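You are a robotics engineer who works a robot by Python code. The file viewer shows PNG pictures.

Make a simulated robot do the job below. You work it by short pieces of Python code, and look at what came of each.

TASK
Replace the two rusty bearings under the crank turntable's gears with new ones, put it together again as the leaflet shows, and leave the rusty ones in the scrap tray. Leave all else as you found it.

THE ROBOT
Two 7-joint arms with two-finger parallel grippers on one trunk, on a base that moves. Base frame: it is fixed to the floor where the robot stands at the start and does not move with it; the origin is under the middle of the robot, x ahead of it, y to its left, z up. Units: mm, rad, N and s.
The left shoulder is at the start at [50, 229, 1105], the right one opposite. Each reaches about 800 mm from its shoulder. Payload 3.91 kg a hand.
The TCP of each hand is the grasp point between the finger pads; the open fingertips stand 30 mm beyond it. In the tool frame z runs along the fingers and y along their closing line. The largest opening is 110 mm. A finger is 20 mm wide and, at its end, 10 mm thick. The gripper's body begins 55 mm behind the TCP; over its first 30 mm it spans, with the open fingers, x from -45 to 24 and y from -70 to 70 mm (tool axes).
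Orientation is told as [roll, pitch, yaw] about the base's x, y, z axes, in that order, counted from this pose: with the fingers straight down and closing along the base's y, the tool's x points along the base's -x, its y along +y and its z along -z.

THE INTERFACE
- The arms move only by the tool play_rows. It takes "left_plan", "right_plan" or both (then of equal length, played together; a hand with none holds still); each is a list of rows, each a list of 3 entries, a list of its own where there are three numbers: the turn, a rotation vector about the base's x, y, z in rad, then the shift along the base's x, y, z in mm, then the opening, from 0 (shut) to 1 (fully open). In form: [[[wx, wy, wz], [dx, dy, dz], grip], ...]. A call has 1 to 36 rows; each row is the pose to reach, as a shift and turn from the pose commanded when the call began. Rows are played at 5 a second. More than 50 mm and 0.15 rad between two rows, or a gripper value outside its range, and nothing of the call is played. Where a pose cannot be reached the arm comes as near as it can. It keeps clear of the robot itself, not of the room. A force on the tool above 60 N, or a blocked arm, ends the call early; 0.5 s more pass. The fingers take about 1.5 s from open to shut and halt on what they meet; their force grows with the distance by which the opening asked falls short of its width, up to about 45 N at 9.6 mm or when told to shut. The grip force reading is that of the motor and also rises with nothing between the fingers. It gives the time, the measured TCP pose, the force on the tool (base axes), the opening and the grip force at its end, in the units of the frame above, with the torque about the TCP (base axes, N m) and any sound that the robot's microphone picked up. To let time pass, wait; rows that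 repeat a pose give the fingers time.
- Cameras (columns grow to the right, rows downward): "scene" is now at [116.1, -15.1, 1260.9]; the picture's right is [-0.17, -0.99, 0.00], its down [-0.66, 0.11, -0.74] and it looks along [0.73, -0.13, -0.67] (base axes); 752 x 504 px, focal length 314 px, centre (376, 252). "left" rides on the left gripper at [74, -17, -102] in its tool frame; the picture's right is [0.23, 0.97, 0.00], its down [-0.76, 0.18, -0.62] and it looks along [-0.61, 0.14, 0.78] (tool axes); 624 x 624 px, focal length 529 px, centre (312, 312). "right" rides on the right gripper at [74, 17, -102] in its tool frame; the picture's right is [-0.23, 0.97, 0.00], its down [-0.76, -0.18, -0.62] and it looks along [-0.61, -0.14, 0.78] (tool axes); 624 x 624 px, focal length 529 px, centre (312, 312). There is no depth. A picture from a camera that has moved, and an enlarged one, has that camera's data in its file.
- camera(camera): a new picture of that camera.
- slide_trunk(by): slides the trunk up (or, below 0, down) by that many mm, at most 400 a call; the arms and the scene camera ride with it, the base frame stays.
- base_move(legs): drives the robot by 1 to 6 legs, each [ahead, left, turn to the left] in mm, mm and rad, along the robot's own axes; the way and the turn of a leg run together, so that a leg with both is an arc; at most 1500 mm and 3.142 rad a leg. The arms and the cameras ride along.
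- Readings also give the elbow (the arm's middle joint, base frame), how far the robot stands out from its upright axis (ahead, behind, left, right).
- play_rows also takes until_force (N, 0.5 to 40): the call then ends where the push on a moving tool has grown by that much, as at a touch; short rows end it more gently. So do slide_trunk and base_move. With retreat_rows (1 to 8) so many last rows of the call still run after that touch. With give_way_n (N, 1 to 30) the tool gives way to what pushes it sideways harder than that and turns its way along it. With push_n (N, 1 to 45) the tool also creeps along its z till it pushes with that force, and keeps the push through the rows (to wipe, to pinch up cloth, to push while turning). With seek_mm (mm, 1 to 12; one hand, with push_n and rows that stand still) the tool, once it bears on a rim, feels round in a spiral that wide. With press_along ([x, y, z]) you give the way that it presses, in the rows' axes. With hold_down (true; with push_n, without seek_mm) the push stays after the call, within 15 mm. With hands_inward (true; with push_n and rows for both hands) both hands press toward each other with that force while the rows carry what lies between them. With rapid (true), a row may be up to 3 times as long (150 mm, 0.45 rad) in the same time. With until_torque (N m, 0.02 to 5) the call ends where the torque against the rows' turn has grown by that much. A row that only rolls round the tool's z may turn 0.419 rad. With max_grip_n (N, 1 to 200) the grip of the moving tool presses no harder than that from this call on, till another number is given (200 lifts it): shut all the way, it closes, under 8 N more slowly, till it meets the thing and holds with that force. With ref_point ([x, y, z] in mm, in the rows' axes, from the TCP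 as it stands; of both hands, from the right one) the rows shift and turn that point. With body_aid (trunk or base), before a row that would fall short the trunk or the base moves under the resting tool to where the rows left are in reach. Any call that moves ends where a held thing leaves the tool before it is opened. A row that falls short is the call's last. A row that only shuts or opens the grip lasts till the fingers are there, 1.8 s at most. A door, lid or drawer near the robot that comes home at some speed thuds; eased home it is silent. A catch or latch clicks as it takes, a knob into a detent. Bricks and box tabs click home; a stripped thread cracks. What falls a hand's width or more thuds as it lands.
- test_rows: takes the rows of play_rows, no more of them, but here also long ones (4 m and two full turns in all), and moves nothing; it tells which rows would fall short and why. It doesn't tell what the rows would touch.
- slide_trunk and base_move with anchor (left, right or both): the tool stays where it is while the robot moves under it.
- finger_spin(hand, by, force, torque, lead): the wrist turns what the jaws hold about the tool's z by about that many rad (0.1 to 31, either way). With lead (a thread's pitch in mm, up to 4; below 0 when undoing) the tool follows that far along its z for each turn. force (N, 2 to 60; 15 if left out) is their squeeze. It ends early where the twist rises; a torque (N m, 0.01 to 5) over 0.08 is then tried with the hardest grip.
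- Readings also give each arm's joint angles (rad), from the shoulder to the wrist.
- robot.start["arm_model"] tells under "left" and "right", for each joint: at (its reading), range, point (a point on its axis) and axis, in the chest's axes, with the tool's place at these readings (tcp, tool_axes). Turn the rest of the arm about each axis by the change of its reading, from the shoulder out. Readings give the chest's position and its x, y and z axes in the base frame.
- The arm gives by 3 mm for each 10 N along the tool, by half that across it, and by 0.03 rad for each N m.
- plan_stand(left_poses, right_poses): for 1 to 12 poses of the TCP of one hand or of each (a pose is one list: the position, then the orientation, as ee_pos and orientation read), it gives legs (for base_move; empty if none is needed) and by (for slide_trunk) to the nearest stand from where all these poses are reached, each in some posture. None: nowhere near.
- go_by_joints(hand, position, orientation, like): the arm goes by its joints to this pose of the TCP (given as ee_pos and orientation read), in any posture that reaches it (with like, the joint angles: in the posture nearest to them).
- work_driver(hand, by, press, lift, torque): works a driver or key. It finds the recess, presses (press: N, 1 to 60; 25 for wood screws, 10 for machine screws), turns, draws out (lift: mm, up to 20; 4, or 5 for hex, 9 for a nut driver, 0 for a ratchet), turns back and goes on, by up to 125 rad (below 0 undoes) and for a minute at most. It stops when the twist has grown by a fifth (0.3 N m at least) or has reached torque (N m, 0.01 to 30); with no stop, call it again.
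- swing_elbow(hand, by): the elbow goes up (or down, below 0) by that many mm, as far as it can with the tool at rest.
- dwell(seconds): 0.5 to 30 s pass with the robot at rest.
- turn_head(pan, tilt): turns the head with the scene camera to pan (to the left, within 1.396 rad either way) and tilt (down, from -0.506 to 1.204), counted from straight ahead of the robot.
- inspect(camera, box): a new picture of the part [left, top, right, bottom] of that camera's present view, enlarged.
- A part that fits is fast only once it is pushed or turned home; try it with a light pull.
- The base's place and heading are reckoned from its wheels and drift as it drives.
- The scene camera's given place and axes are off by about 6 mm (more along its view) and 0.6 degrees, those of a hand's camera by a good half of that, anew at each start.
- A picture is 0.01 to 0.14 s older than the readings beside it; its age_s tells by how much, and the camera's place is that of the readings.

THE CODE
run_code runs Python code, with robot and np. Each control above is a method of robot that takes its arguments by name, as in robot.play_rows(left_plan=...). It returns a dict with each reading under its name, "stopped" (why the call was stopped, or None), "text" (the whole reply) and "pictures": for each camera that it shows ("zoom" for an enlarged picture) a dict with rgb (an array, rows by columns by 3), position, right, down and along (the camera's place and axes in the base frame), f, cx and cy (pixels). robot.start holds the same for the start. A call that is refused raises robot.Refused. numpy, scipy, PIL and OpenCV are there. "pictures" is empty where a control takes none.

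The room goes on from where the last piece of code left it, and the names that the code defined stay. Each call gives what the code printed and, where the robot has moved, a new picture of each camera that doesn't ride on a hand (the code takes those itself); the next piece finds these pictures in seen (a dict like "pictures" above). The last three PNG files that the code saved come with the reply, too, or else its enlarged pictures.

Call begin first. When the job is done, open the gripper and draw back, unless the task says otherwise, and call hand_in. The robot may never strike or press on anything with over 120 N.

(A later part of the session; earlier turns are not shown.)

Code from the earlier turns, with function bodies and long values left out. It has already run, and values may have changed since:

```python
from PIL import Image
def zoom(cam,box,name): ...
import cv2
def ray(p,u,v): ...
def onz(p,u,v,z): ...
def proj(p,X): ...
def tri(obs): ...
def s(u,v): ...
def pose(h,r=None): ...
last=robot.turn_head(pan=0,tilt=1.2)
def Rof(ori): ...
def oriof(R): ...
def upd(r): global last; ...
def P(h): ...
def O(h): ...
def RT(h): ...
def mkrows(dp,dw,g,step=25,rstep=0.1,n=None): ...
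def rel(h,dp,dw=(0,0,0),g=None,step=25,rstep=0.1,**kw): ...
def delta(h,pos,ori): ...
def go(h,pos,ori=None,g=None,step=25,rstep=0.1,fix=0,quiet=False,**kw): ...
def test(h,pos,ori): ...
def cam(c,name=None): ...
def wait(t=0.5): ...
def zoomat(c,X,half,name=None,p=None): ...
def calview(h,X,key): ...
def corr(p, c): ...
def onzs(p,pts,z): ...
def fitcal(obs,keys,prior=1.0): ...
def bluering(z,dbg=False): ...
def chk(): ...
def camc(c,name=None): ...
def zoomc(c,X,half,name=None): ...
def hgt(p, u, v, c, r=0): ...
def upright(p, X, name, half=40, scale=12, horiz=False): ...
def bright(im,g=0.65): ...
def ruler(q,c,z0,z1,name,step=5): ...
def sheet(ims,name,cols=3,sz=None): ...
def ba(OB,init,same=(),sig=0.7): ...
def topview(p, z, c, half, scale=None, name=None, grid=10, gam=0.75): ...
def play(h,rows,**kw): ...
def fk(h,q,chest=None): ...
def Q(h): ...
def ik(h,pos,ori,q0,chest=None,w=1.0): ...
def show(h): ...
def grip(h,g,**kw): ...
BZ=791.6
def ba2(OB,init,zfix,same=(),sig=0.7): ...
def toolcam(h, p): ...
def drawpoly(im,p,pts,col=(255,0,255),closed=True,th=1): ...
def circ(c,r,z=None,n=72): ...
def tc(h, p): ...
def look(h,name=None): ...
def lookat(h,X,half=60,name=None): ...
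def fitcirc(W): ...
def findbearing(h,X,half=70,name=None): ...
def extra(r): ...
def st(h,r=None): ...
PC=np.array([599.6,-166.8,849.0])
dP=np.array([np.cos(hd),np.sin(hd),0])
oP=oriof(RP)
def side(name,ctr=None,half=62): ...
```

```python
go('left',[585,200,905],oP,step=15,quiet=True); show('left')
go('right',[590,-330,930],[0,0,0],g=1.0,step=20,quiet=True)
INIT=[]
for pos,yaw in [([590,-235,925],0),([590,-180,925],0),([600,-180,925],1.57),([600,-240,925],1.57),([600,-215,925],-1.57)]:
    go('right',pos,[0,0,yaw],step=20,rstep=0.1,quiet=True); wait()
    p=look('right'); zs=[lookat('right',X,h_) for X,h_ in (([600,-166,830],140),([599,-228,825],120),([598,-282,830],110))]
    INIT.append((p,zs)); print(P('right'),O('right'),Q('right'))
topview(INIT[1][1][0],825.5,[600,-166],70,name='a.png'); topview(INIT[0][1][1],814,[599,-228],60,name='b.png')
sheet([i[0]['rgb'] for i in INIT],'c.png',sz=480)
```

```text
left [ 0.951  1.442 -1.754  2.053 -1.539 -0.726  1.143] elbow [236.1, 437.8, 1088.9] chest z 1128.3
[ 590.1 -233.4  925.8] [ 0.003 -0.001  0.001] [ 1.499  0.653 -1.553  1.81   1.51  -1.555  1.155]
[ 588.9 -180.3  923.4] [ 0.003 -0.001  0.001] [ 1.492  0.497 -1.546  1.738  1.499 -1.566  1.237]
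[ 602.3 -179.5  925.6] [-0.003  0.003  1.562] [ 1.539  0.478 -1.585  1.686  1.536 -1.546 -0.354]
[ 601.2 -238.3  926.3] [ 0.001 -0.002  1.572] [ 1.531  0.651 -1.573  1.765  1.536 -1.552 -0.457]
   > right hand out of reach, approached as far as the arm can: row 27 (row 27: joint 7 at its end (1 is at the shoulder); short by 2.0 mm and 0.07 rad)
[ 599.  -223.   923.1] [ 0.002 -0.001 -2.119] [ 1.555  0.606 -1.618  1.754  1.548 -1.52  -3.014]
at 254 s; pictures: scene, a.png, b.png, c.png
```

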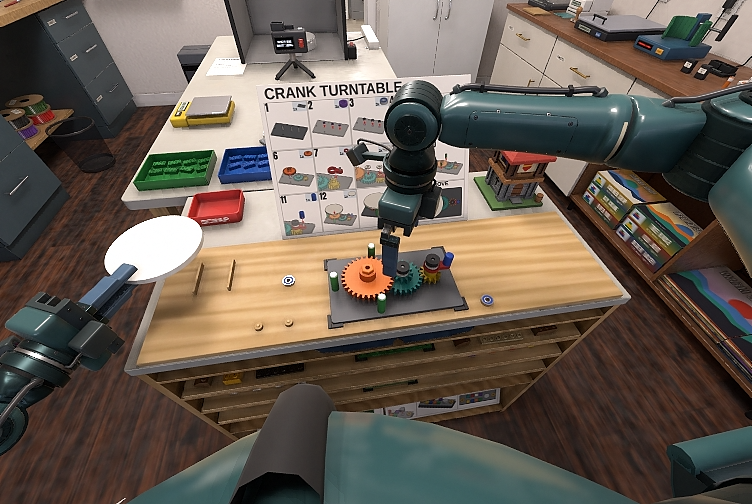

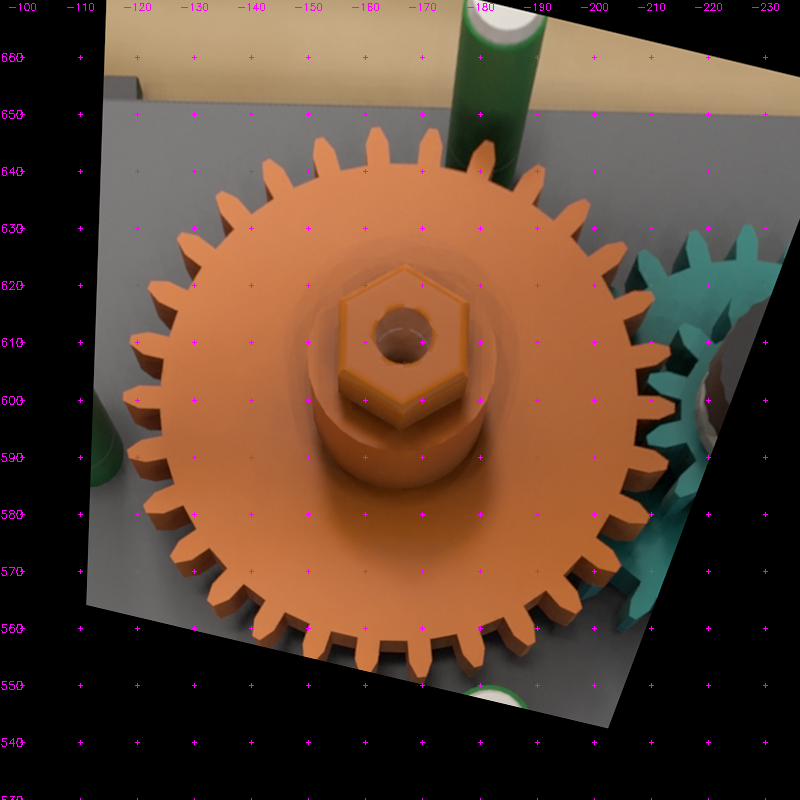

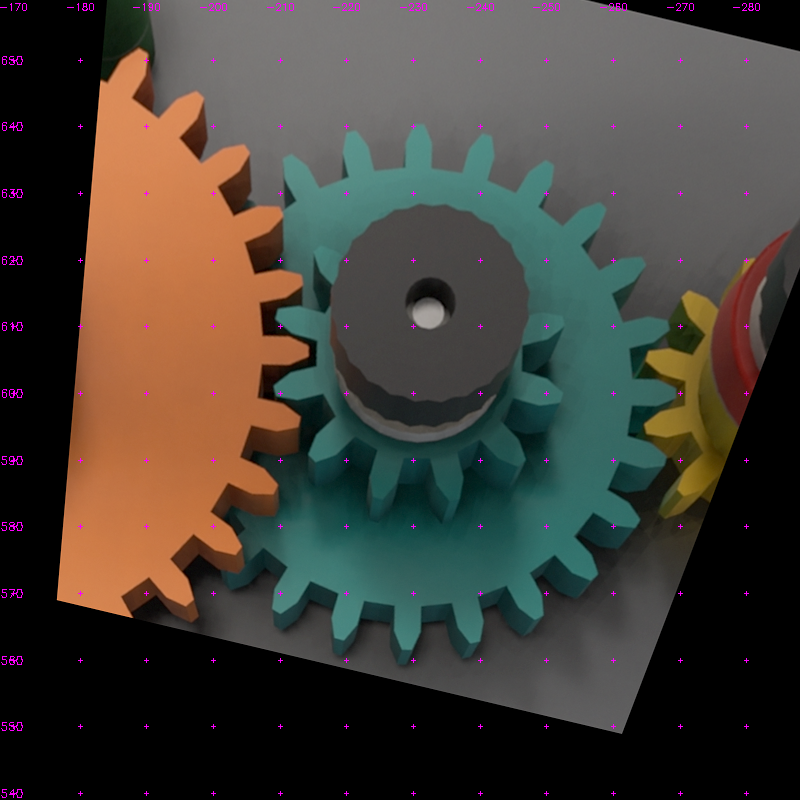

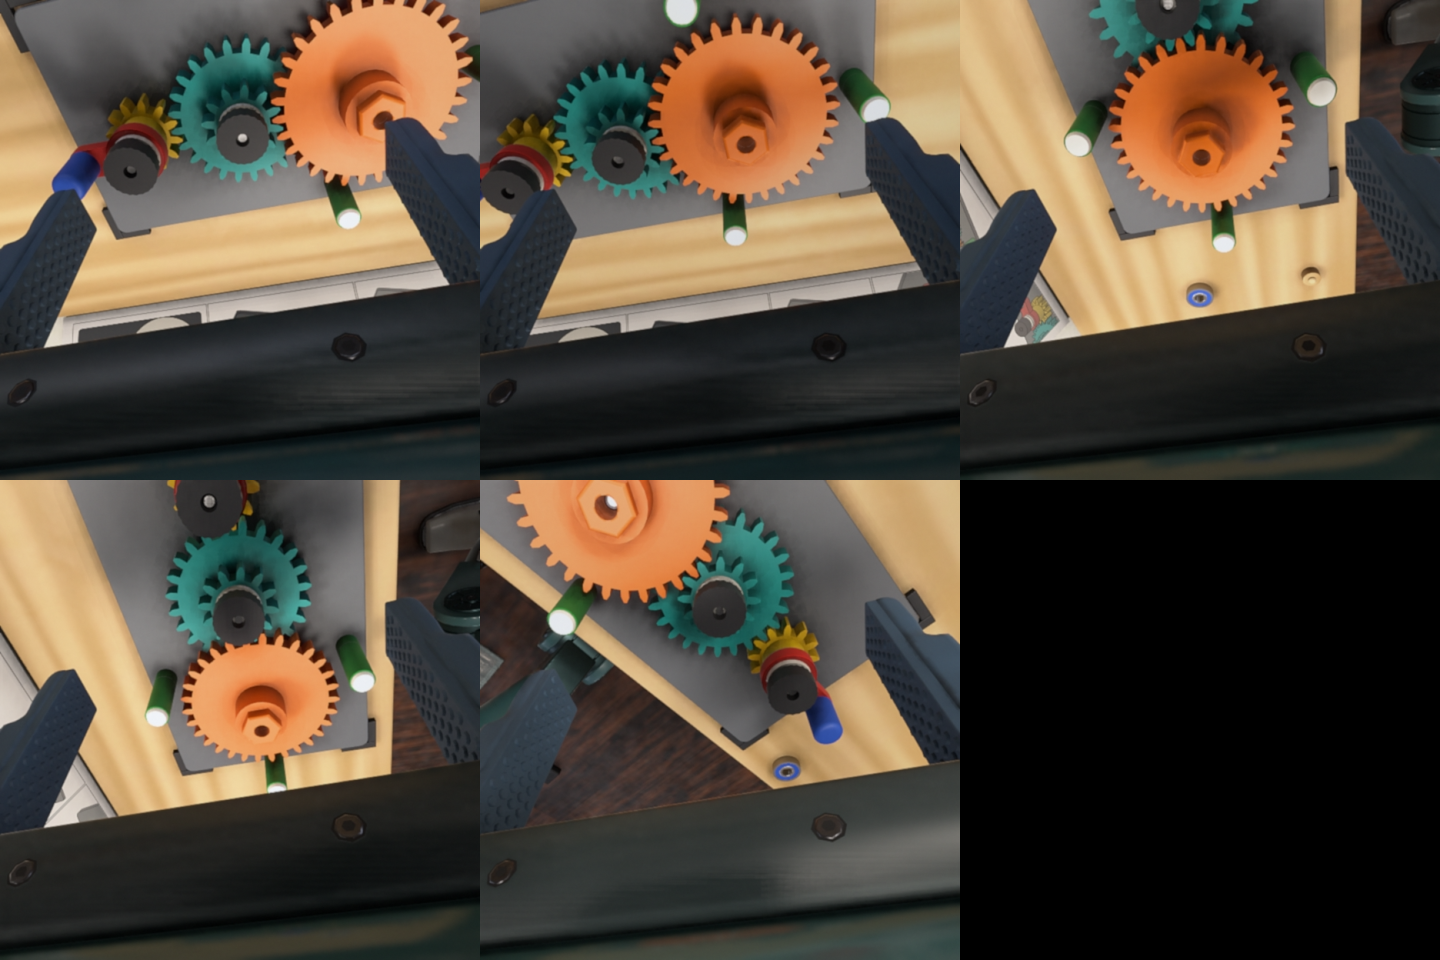

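```python
rel('right',[0,0,10],[0,0,-2.08],rstep=0.12); rel('right',[0,0,0],[0,0,-2.08],rstep=0.12); st('right'); show('right')
from scipy.optimize import minimize
def poly_samples(V,step=0.5):
    pts=[];nr=[]
    for a,b in zip(V,np.roll(V,-1,0)):
        L=np.linalg.norm(b-a); n=max(1,int(round(L/step))); t=(b-a)/L
        for i in range(n): pts.append(a+(b-a)*(i+.5)/n); nr.append([t[1],-t[0]])
    return np.array(pts),np.array(nr)
def gearV(N,m=3.0):
    rp=N*m/2; rr=rp-3.6; rt=rp+3.0
    V=[]
    for k in range(N):
        a=2*np.pi*k/N; R=np.array([[np.cos(a),-np.sin(a)],[np.sin(a),np.cos(a)]])
        for x_,y_ in ((np.sqrt(rr**2-1.85**2),-1.85),(rp,-1.85),(rt,-0.65),(rt,0.65),(rp,1.85),(np.sqrt(rr**2-1.85**2),1.85)): V.append(R@[x_,y_])
    return np.array(V)
def circV(r,n=48): a=np.linspace(0,2*np.pi,n,endpoint=False); return np.c_[r*np.cos(a),r*np.sin(a)]
def hexV(af): return circV(af/np.sqrt(3),6)
def place(V,x,y,th,z,s=1):
    R=np.array([[np.cos(th),-np.sin(th)],[np.sin(th),np.cos(th)]]); W=s*V@R.T+[x,y]
    return np.c_[W,np.full(len(W),z)]
def sample(im,uv):
    uv=(uv-0.5).astype(np.float32)
    return cv2.remap(im,uv[None,:,0],uv[None,:,1],cv2.INTER_LINEAR,borderMode=cv2.BORDER_REPLICATE)[0]
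def fitout(p,V,z,c0,period=None,th0=0,rng=3.0,freez=False,step=0.5,mask=None,clip=25,verbose=True):
    pts,nr=poly_samples(V,step)
    im=cv2.GaussianBlur(bright(p['rgb'],0.6).astype(np.float32),(0,0),1.0)
    def score(x,y,th,zz,d):
        A=place(pts+nr*d,x,y,th,zz);B=place(pts-nr*d,x,y,th,zz)
        g=np.linalg.norm(sample(im,proj(p,A))-sample(im,proj(p,B)),axis=1)
        g=np.tanh(g/clip)
        if mask is not None: g=g*mask(A)
        return g.mean()
    ths=[th0] if period is None else th0+np.linspace(-period/2,period/2,12,endpoint=False)
    g=np.arange(-rng,rng+.01,0.6)
    cand=sorted([(score(c0[0]+a,c0[1]+b,t,z,0.45),c0[0]+a,c0[1]+b,t) for a in g for b in g for t in ths],reverse=True)[:4]
    Rm=np.linalg.norm(V,axis=1).max(); best=None
    for cnd in cand:
        x=np.array([cnd[1],cnd[2],cnd[3]*Rm,z])
        for d in (0.35,0.2):
            f=lambda v:-score(v[0],v[1],v[2]/Rm if period else th0,v[3] if freez else z,d)
            s=minimize(f,x,method='Nelder-Mead',options=dict(initial_simplex=np.vstack([x,x+0.4*np.eye(4)]),xatol=0.01,fatol=1e-4)); x=s.x
        if best is None or s.fun<best[0]: best=(s.fun,x)
    x=best[1]; out=np.array([x[0],x[1],x[2]/Rm if period else th0,x[3] if freez else z])
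    if verbose: print('fit',out[:2],'th deg',round(np.degrees(out[2]),2),'z',round(out[3],2),'score',round(-best[0],3))
    return out
G30,G24,G12=gearV(30),gearV(24),gearV(12)
ims=[]
for i,(p,zs) in enumerate(INIT):
    print('view',i)
    fo=fitout(zs[0],G30,825.5,[599.5,-166],np.radians(12),np.radians(-90.8),rng=2.4)
    ft=fitout(zs[1],G24,814,[599,-229.5],np.radians(15),np.radians(-90.8),rng=2.4)
    fy=fitout(zs[2],G12,814,[598,-284],np.radians(30),np.radians(75),rng=2.4)
    if i in(0,3):
        for zz,V,f in zip(zs,(G30,G24,G12),(fo,ft,fy)):
            im=bright(zz['rgb']).copy(); drawpoly(im,zz,place(V,*f)); ims.append(im)
sheet(ims,'a.png')
```

```text
right pos [596.9, -225.1, 933.1] ori [0.002, 0.002, 0.005] F [0.8, 0.1, 0.2] T [0.02, 0.01, -0.01] open 110.2 gf 0.1
right [ 1.532  0.611 -1.562  1.758  1.539 -1.564  1.143] elbow [455.2, -489.8, 1124.8] chest z 1136.2
view 0
fit [ 602.477 -165.906] th deg -91.26 z 825.5 score 0.571
fit [ 600.659 -230.097] th deg -91.25 z 814.0 score 0.499
fit [ 599.571 -285.26 ] th deg 73.68 z 814.0 score 0.538
view 1
fit [ 599.535 -165.784] th deg -91.21 z 825.5 score 0.853
fit [ 597.958 -229.9  ] th deg -91.33 z 814.0 score 0.603
fit [ 596.726 -284.82 ] th deg 73.68 z 814.0 score 0.614
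view 2
fit [ 601.09  -164.446] th deg -91.21 z 825.5 score 0.781
fit [ 599.686 -228.315] th deg -91.26 z 814.0 score 0.252
fit [ 597.064 -283.415] th deg 76.4 z 814.0 score 0.204
view 3
fit [ 601.705 -162.8  ] th deg -91.24 z 825.5 score 0.714
fit [ 600.075 -226.82 ] th deg -91.43 z 814.0 score 0.519
fit [ 598.474 -281.765] th deg 73.57 z 814.0 score 0.239
view 4
fit [ 600.239 -165.741] th deg -91.24 z 825.5 score 0.556
fit [ 598.547 -229.666] th deg -91.39 z 814.0 score 0.603
fit [ 597.13  -284.571] th deg 73.39 z 814.0 score 0.57
at 262 s; pictures: scene, a.png
```

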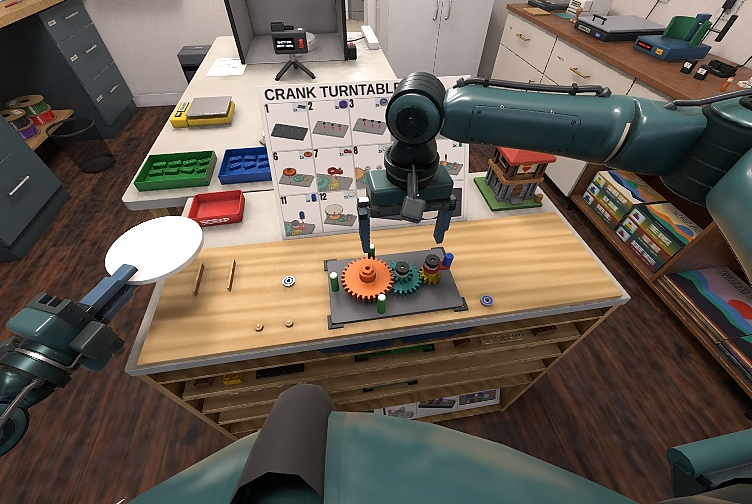

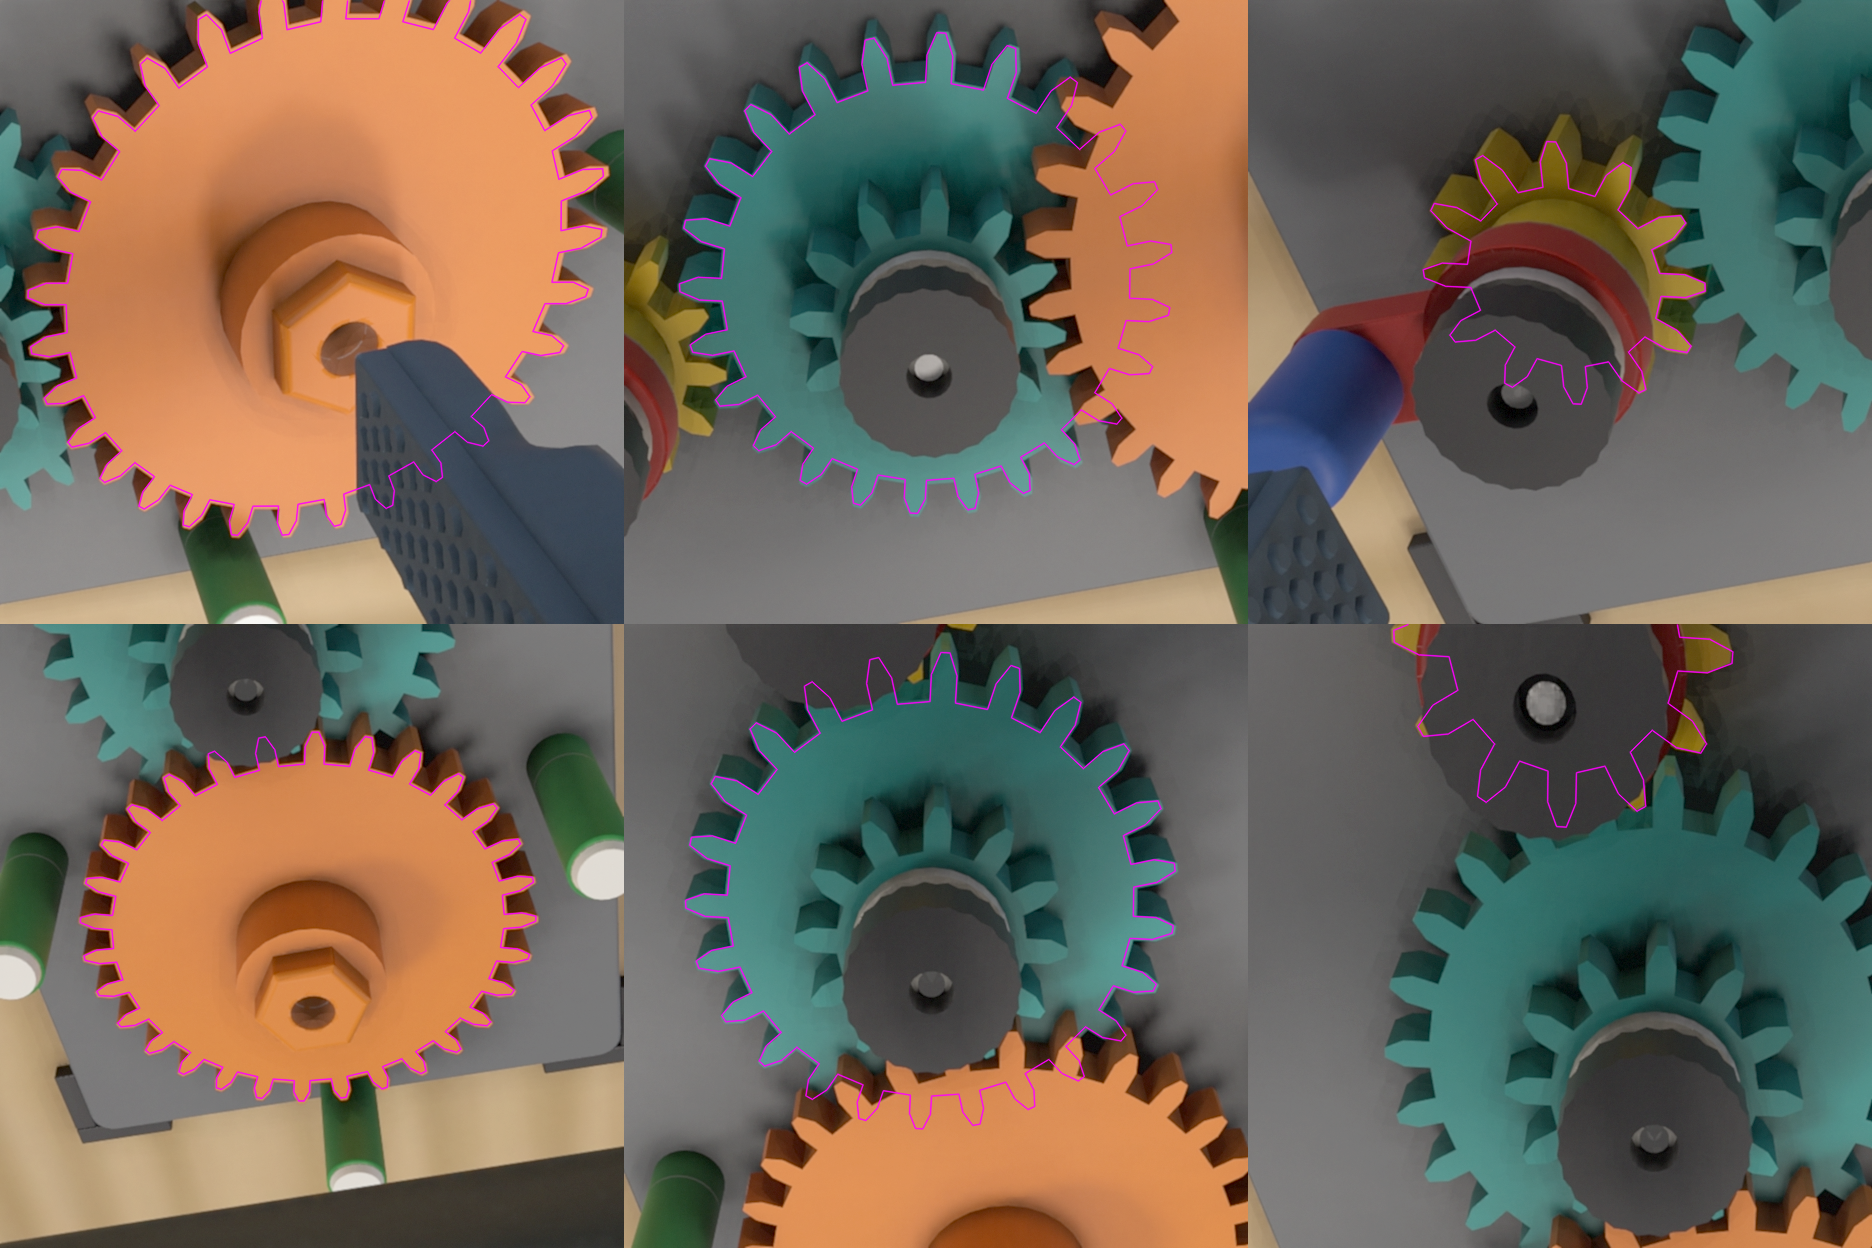

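```python
for i,(p,zs) in enumerate(INIT):
    fo=fitout(zs[0],G30,826,[600.3,-165.6],np.radians(12),np.radians(-91.2),rng=1.8,freez=True)
    if i!=2: ft=fitout(zs[1],G24,814.5,[598.8,-229.7],np.radians(15),np.radians(-91.2),rng=1.8,freez=True)
PO=np.array([600.3,-165.6]);PT=np.array([598.8,-229.7]);PY=np.array([597.5,-284.7]); YAW=np.radians(-1.3)
go('right',[*PO,895],[0,0,YAW],g=48/110,step=10); wait()
z=lookat('right',[*PO,826],190); fo=fitout(z,G30,826,PO,np.radians(12),np.radians(-91.2),rng=1.8,freez=True)
im=bright(z['rgb']).copy(); drawpoly(im,z,place(G30,*fo)); drawpoly(im,z,place(hexV(20),fo[0],fo[1],YAW,fo[3]+24)); Image.fromarray(im).save('a.png')
```

```text
fit [ 601.344 -166.331] th deg -91.18 z 828.36 score 0.867
fit [ 599.653 -229.712] th deg -91.37 z 817.28 score 0.698
fit [ 598.876 -165.748] th deg -91.22 z 827.25 score 0.966
fit [ 597.279 -229.197] th deg -91.37 z 815.99 score 0.679
fit [ 600.886 -165.23 ] th deg -91.21 z 827.6 score 0.968
fit [ 601.412 -164.57 ] th deg -91.23 z 828.2 score 0.93
fit [ 599.797 -227.695] th deg -91.38 z 816.55 score 0.694
fit [ 600.732 -165.712] th deg -91.22 z 827.07 score 0.574
fit [ 598.97  -229.158] th deg -91.38 z 815.73 score 0.678
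right pos [602.3, -165.2, 894.8] ori [-0.002, -0.003, -0.024] F [0.0, -0.1, -0.4] T [-0.02, 0.02, 0.01] open 47.5 gf 0.2
fit [ 599.659 -165.905] th deg -91.08 z 827.77 score 0.85
at 265 s; pictures: scene, a.png
```

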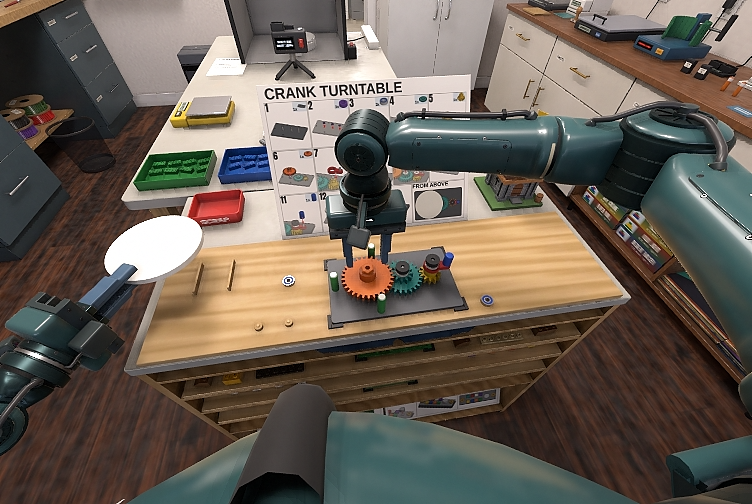

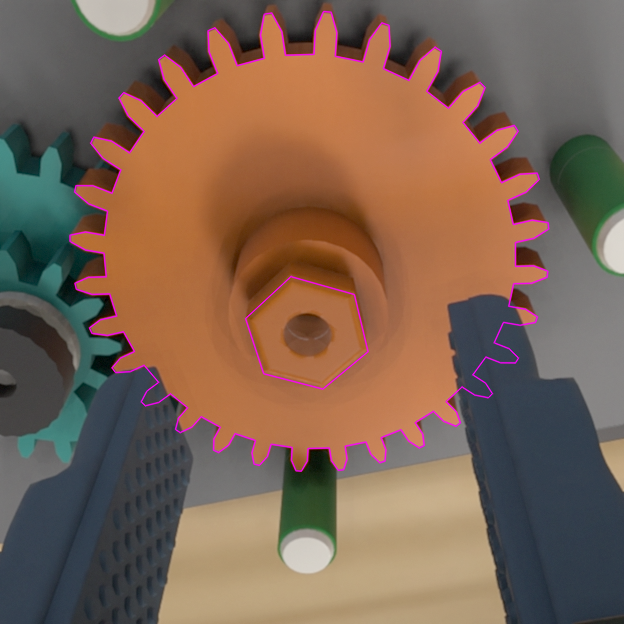

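```python
def m_orange(zg=827.6,name=None,half=210):
    z=lookat('right',[*P('right')[:2],zg],half); f=fitout(z,G30,zg,P('right')[:2] if np.linalg.norm(P('right')[:2]-PO)>6 else PO,np.radians(12),np.radians(-91.2),rng=2.4,freez=True,verbose=False)
    if name:
        im=bright(z['rgb']).copy(); drawpoly(im,z,place(G30,*f)); Image.fromarray(im).save(name)
    print('orange',f[:2],'th',round(np.degrees(f[2]),2),'z',round(f[3],2),'| rel TCP',f[:2]-P('right')[:2],round(f[3]-P('right')[2],2))
    return f
def center(h,meas,tol=0.4,n=4,off=(0,0)):
    for i in range(n+1):
        f=meas(); e=f[:2]-P(h)[:2]-off
        if np.linalg.norm(e)<tol or i==n: return f
        if np.linalg.norm(e)>5: print('too far',e); return f
        rel(h,[e[0],e[1],0]); wait()
go('right',[599.8,-165.8,861],[0,0,YAW],step=5,until_force=4); wait()
f=center('right',lambda:m_orange(name='a.png')); st('right')
```

```text
right pos [598.6, -164.7, 860.8] ori [-0.002, -0.003, -0.022] F [0.0, -0.5, 0.6] T [-0.02, -0.01, 0.0] open 47.5 gf 0.1
orange [ 599.113 -165.082] th -91.09 z 827.72 | rel TCP [ 0.513 -0.282] -33.08
orange [ 599.606 -165.207] th -91.2 z 827.09 | rel TCP [ 0.106 -0.807] -33.21
orange [ 600.157 -165.422] th -91.19 z 827.58 | rel TCP [-0.943 -0.622] -33.22
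orange [ 599.211 -166.003] th -91.31 z 828.04 | rel TCP [0.111 0.197] -34.16
right pos [599.1, -166.2, 862.2] ori [-0.001, 0.007, -0.026] F [0.28, 0.15, -0.18] T [-0.01, 0.01, -0.01] open 47.5 gf 0.2
at 270 s; pictures: scene, a.png
```

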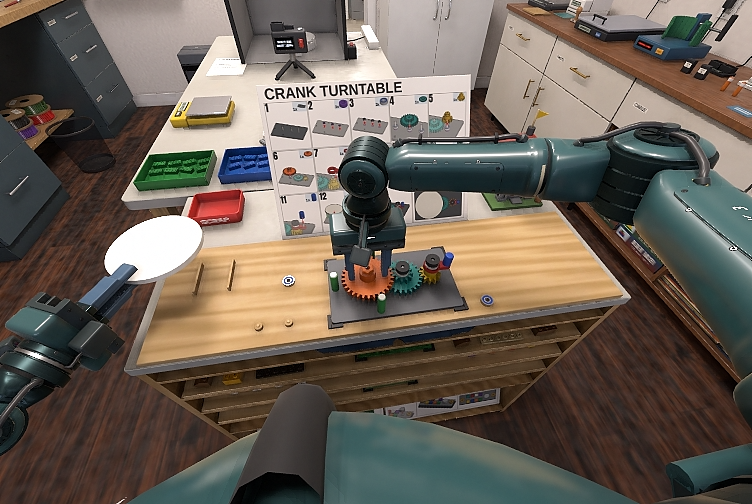

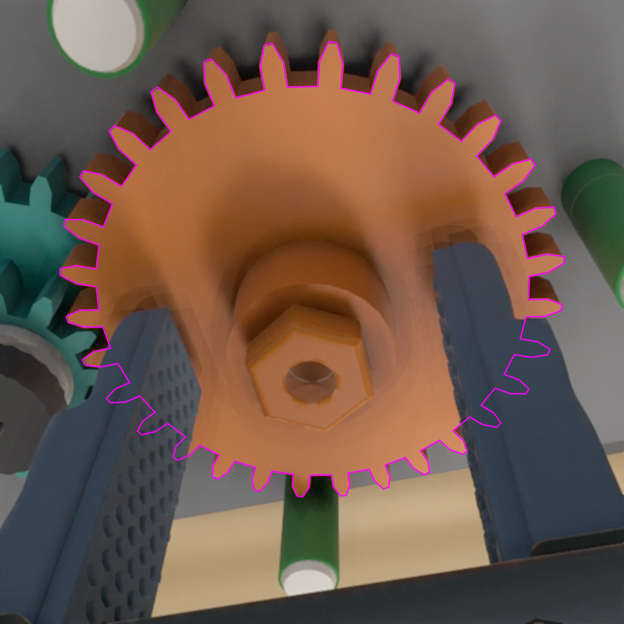

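```python
grip('right',0.0,max_grip_n=25); wait(); st('right'); OR_grip=(P('right'),O('right'))
f=m_orange()
for d in (6,10,14):
    r=rel('right',[0,0,d],step=1.5,until_force=4); stp=r['stopped']; wait(); st('right')
    if stp: break
p=look('right','a.png'); zoom('scene',[320,230,470,330],'b.png');
```

```text
right pos [598.5, -165.8, 862.2] ori [0.0, 0.005, -0.022] F [-0.36, -0.39, 2.47] T [-0.02, -0.03, 0.01] open 29.1 gf 26.2
orange [ 599.526 -166.087] th -91.14 z 827.98 | rel TCP [ 1.026 -0.287] -34.22
right pos [599.9, -166.6, 867.3] ori [0.0, 0.008, -0.023] F [0.26, 0.29, -0.66] T [-0.02, -0.01, -0.02] open 29.1 gf 26.6
right pos [599.8, -165.8, 877.3] ori [0.0, 0.008, -0.023] F [-0.68, 0.58, -0.72] T [0.04, 0.02, -0.02] open 29.1 gf 26.3
right pos [600.2, -166.3, 890.8] ori [0.0, 0.008, -0.023] F [0.09, -0.19, -0.71] T [-0.01, -0.01, 0.01] open 29.1 gf 26.4
at 279 s; pictures: scene, a.png, b.png
```

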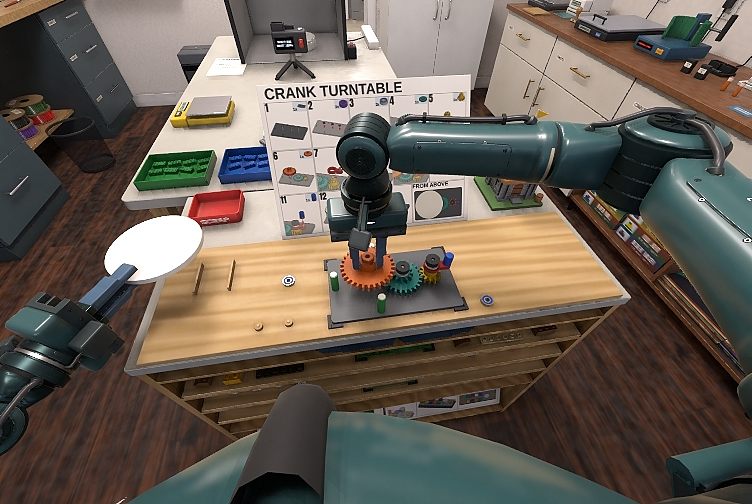

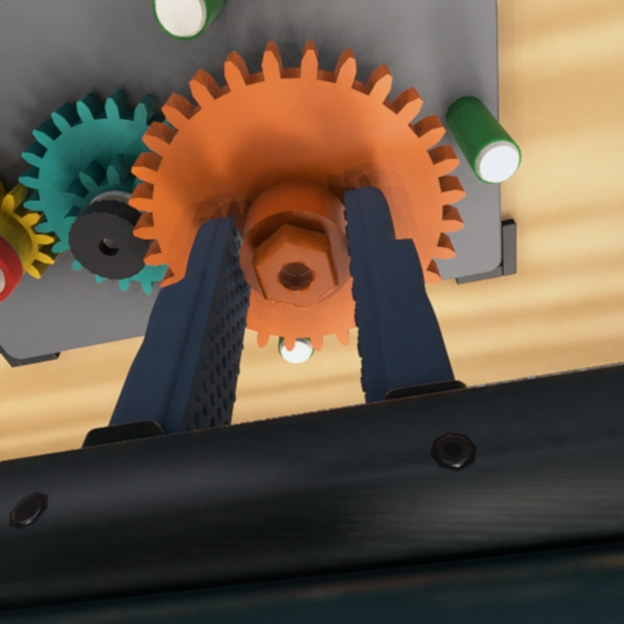

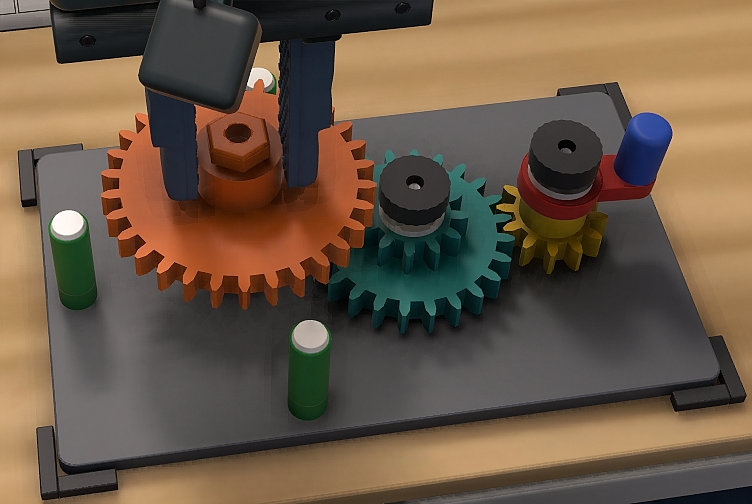

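```python
r=rel('right',[0,0,20],step=2,until_force=4); wait(); st('right')
OR_hover=dict(P=P('right'),O=O('right'),p=look('right'),s=zoom('scene',[320,230,470,330],'a.png'))
if not r['stopped']:
    rel('right',[0,0,35],step=7); wait(); zoom('scene',[330,255,410,309],'b.png'); look('right','c.png')
```

```text
right pos [599.8, -165.6, 911.4] ori [0.0, 0.008, -0.023] F [-0.31, -0.58, -0.29] T [-0.01, 0.01, 0.01] open 29.1 gf 26.9
at 284 s; pictures: scene, a.png, b.png, c.png
```

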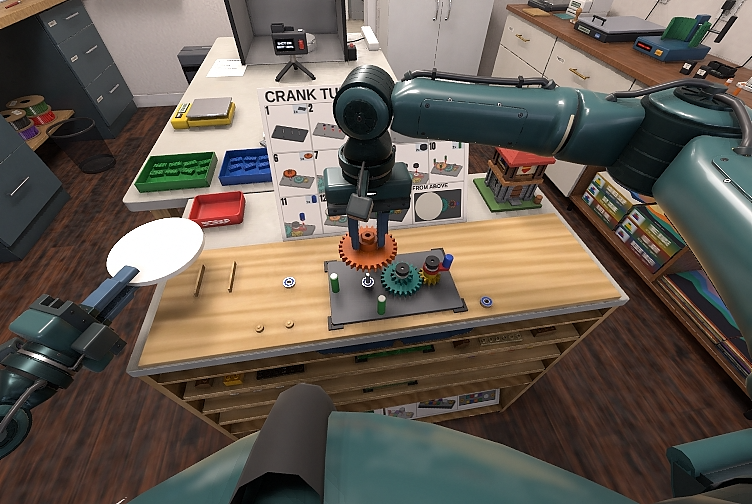

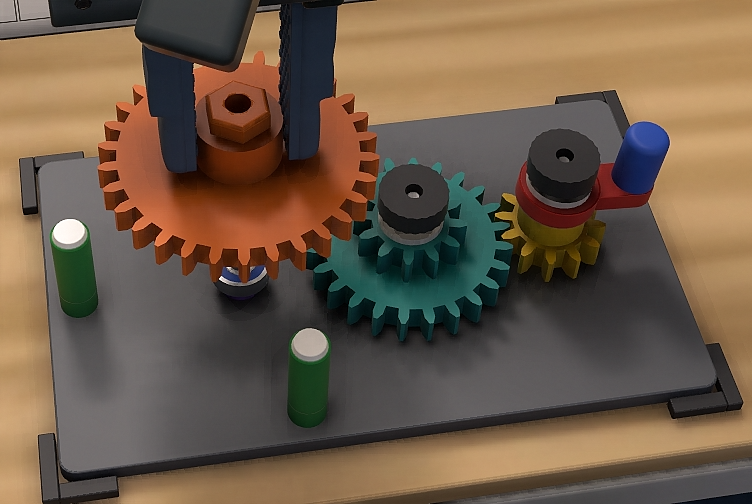

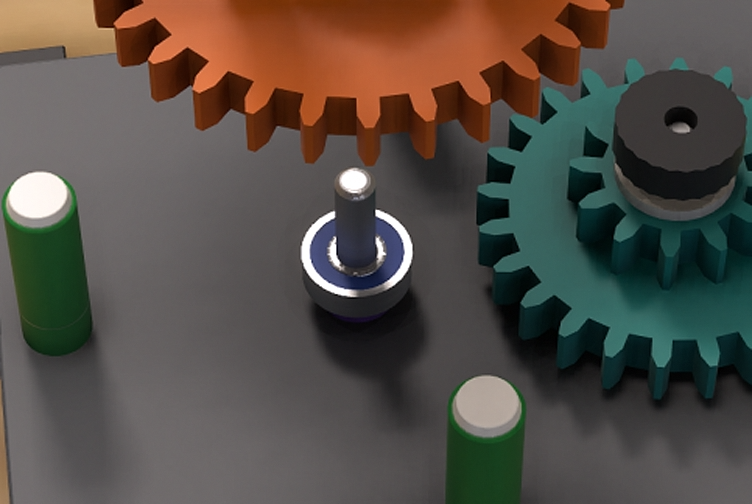

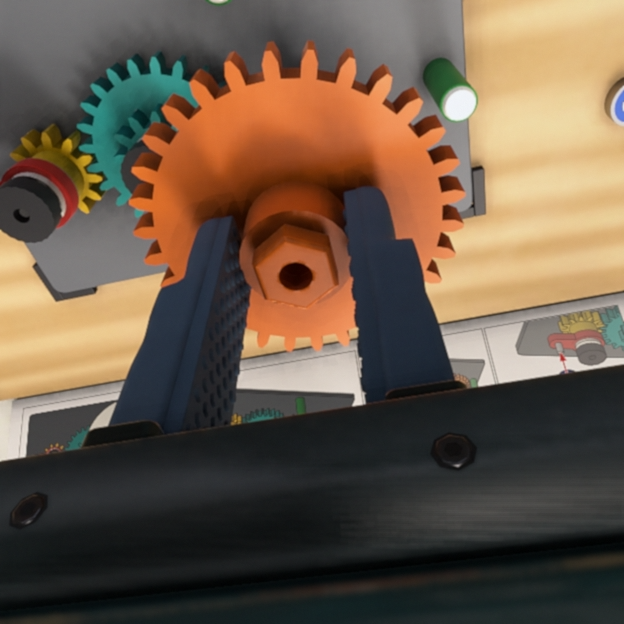

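```python
def setdown(h,xy,ztouch,yaw,gopen,up=50,zsafe=None,force=3,step=20):
    zs=P(h)[2] if zsafe is None else zsafe
    go(h,[xy[0],xy[1],zs],[0,0,yaw],step=step,quiet=True)
    go(h,[xy[0],xy[1],ztouch+9],[0,0,yaw],step=10,quiet=True,until_force=5)
    if last['stopped']: print('early stop'); st(h); return False
    r=rel(h,[0,0,-14],step=1.2,until_force=force); st(h)
    if not r['stopped']: print('no touch'); return False
    grip(h,gopen/110); wait()
    rel(h,[0,0,up],step=8); wait(); return True
def extra(r):
    for l in r['text'].split('\n'):
        k=l.split(':')[0]
        if k.startswith(('left_','right_')): continue
        if 'joints allow' in k: continue
        if k in('time','trunk travel left (down, up)','robot x, y, heading','stands out','chest position','chest axes','head pan, tilt'): continue
        print('   >',l.replace("the force on the tool changed by as much as was asked; the commanded pose now lies on the row's line, as far along as the tool got","touch"))
fo=m_orange(P('right')[2]-34.2)
test('right',[665,-555,860],[0,0,YAW])
setdown('right',[665,-555],848.8,YAW,46); show('right')
fo=m_orange(BZ+23,'a.png'); OR_park=fo
```

```text
orange [ 599.61  -166.835] th -91.17 z 911.74 | rel TCP [ 1.01  -0.335] -34.46
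every row is in reach
   > stopped in row 11 (right hand): touch
right pos [663.4, -553.4, 849.5] ori [0.003, -0.001, -0.022] F [0.2, -0.7, 0.3] T [0.01, 0.03, 0.03] open 29.1 gf 26.9
right [ 1.408  1.044 -1.492  1.215  1.518 -1.484  0.195] elbow [363.1, -586.5, 1115.7] chest z 1142.6
orange [ 664.432 -553.92 ] th -91.2 z 815.75 | rel TCP [3.132 0.38 ] -84.25
at 299 s; pictures: scene, a.png
```

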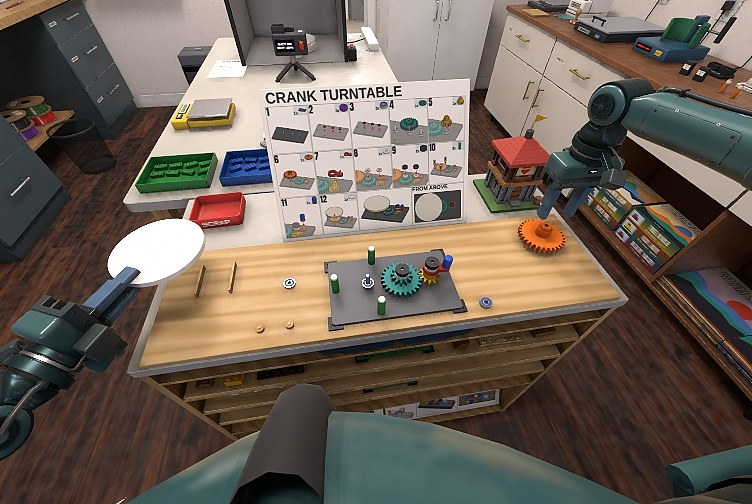

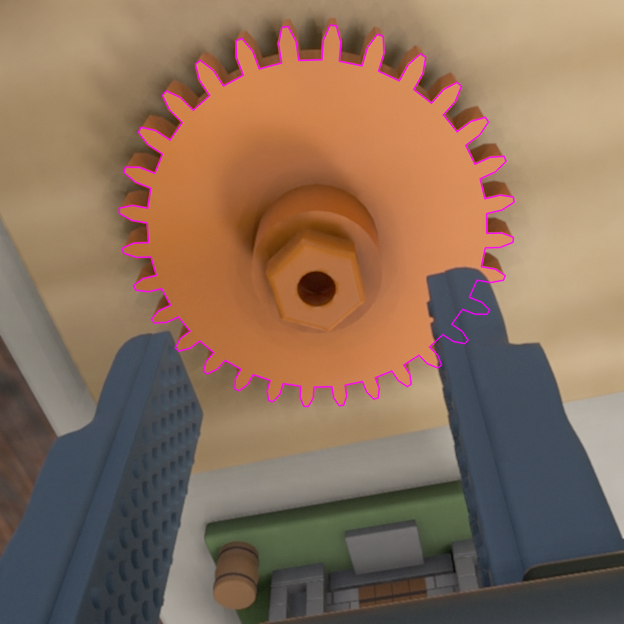

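```python
go('right',[620,-400,925],[0,0,0.8],step=20,quiet=True)
go('right',[597,-330,915],[0,0,1.57+YAW],g=34/110,step=15,quiet=True); wait()
HA=lookat('right',[597,-305,850],110,'a.png')
go('right',[597,-312,915],[0,0,YAW],step=15,quiet=True); wait()
HB=lookat('right',[597,-305,850],110,'b.png')
go('right',[597,-330,915],[0,0,1.57+YAW],step=15,quiet=True); wait()
```

```text
at 311 s; pictures: scene, a.png, b.png
```

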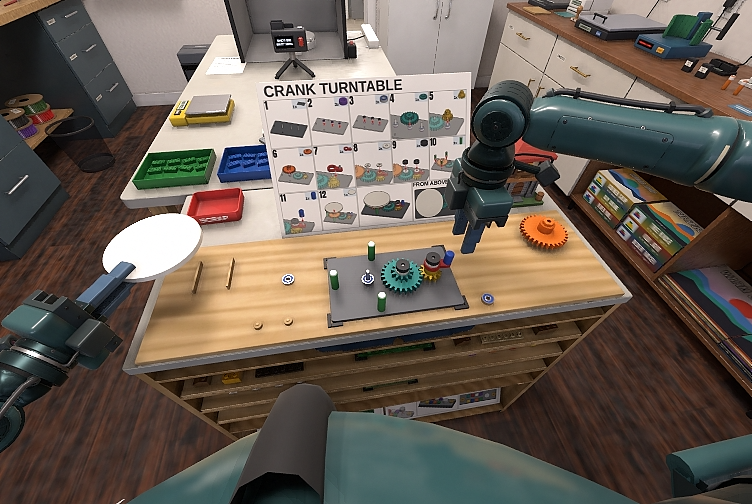

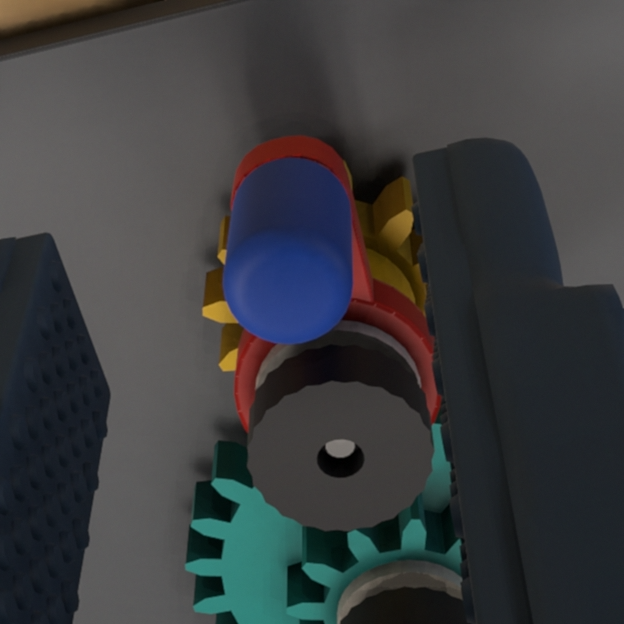

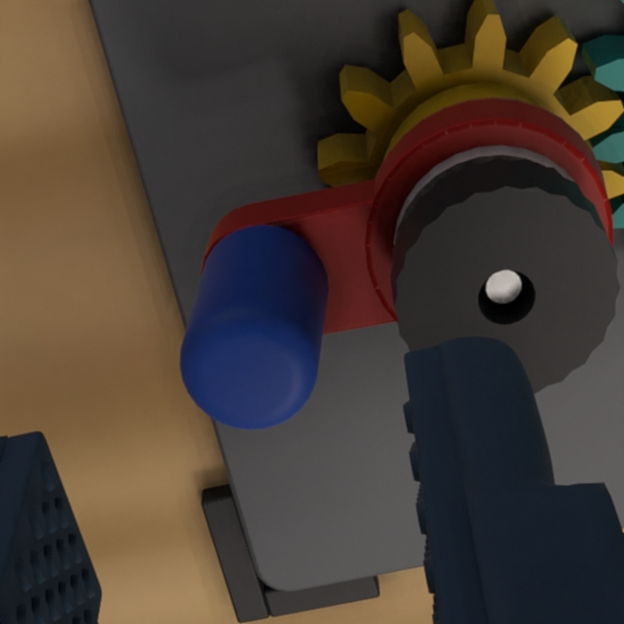

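```python
print('nut',tri([(HA,341,457),(HB,507,297)]))
Ht,e=tri([(HA,287,296),(HB,250,375)]); print('handle top',Ht,e)
ims=[]
for z in (HA,HB):
    fn=fitout(z,circV(12.8),854,PY,rng=2.4); fh=fitout(z,circV(3.25),854,PY,rng=2.4)
    im=bright(z['rgb']).copy(); drawpoly(im,z,place(circV(12.8),*fn)); drawpoly(im,z,place(circV(3.25),*fh))
    drawpoly(im,z,circ(Ht,8,Ht[2]-3),(0,255,0)); drawpoly(im,z,circ(Ht+[0,1.3,0],8,836),(0,255,255)); ims.append(im)
sheet(ims,'a.png',2)
```

```text
nut (array([ 599.193, -282.892,  852.377]), [0.5352644100837604, 0.5352644100837739])
handle top [ 598.388 -313.012  858.731] [0.2978796458601584, 0.29787964586026217]
fit [ 598.609 -284.05 ] th deg 0.0 z 854.0 score 0.803
fit [ 598.537 -284.106] th deg 0.0 z 854.0 score 0.989
fit [ 599.126 -282.879] th deg 0.0 z 854.0 score 0.638
fit [ 599.052 -282.732] th deg 0.0 z 854.0 score 0.996
at 311 s; pictures: a.png
```

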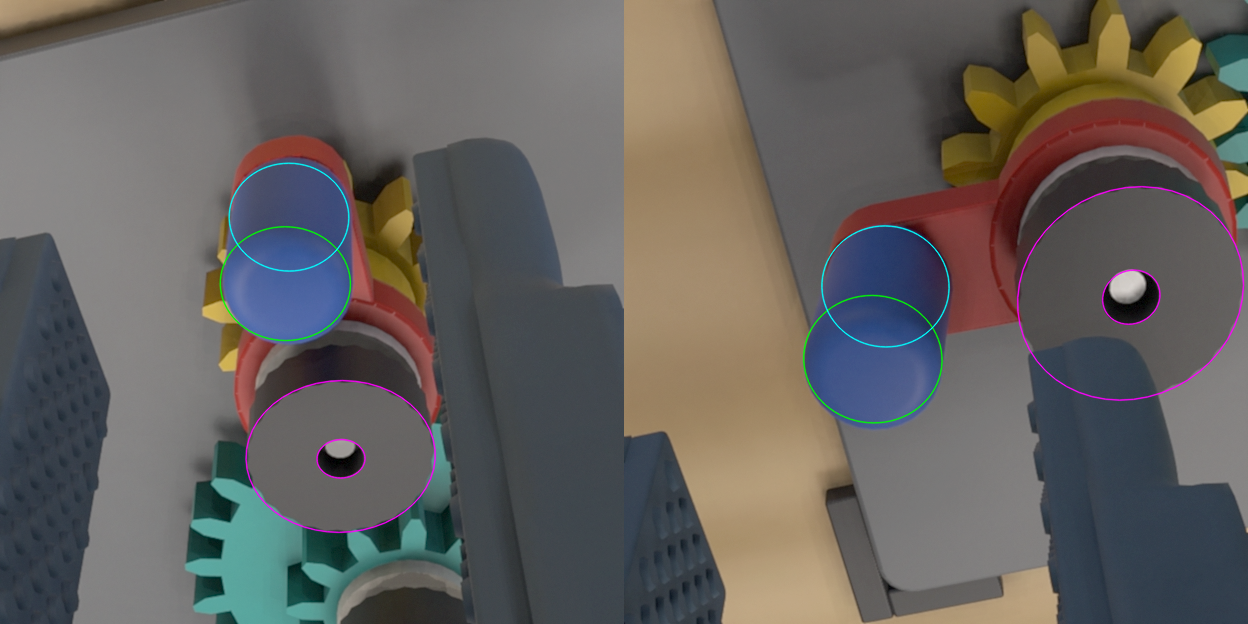

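```python
PY=np.array([598.2,-284.0])
def m_nut(c0,zt,name=None,half=70,rng=2.4,quiet=False):
    z=lookat('right',[*c0,zt],half)
    f=fitout(z,circV(3.25),zt,c0,rng=rng,step=0.4,verbose=False)
    f2=fitout(z,circV(12.8),zt,f[:2],rng=0.6,verbose=False)
    if name:
        im=bright(z['rgb']).copy(); drawpoly(im,z,place(circV(3.25),*f)); drawpoly(im,z,place(circV(12.8),*f)); Image.fromarray(im).save(name)
    if not quiet: print('nut',f[:2],'rim diff',f2[:2]-f[:2],'| rel TCP',f[:2]-P('right')[:2])
    return f
go('right',[PY[0]-0.7,PY[1]-29.7,897],[0,0,1.57+YAW],step=8,quiet=True); wait()
f=m_nut(PY,854)
go('right',[f[0]-0.7,f[1]-29.7,873],None,step=4,until_force=3); wait()
f=center('right',lambda:m_nut(PY,854),off=np.array([0.7,29.7]),tol=0.6,n=2); look('right','a.png')
grip('right',0.0,max_grip_n=15); wait(); st('right')
r=rel('right',[0,0,22],step=1.5,until_force=4); wait(); st('right'); look('right','b.png'); zoom('scene',[390,215,490,282],'c.png');
```

```text
nut [ 597.52  -283.779] rim diff [0.136 0.033] | rel TCP [ 0.52  29.921]
right pos [597.2, -313.4, 874.2] ori [0.002, -0.001, 1.544] F [-0.6, 0.3, -0.3] T [-0.02, -0.01, 0.0] open 33.8 gf 0.0
nut [ 598.486 -283.498] rim diff [0.096 0.042] | rel TCP [ 1.586 29.802]
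nut [ 597.285 -284.993] rim diff [0.098 0.039] | rel TCP [ 1.385 28.907]
nut [ 598.413 -283.318] rim diff [0.103 0.035] | rel TCP [ 0.513 29.882]
right pos [598.2, -313.4, 874.1] ori [0.001, 0.0, 1.551] F [-0.01, -0.01, -0.17] T [0.0, -0.01, -0.01] open 15.5 gf 12.6
   > stopped in row 7 (right hand): touch
right pos [598.2, -312.8, 879.6] ori [0.001, -0.002, 1.553] F [-0.39, 2.03, -3.29] T [0.07, -0.02, 0.0] open 15.4 gf 12.8
at 322 s; pictures: scene, a.png, b.png, c.png
```

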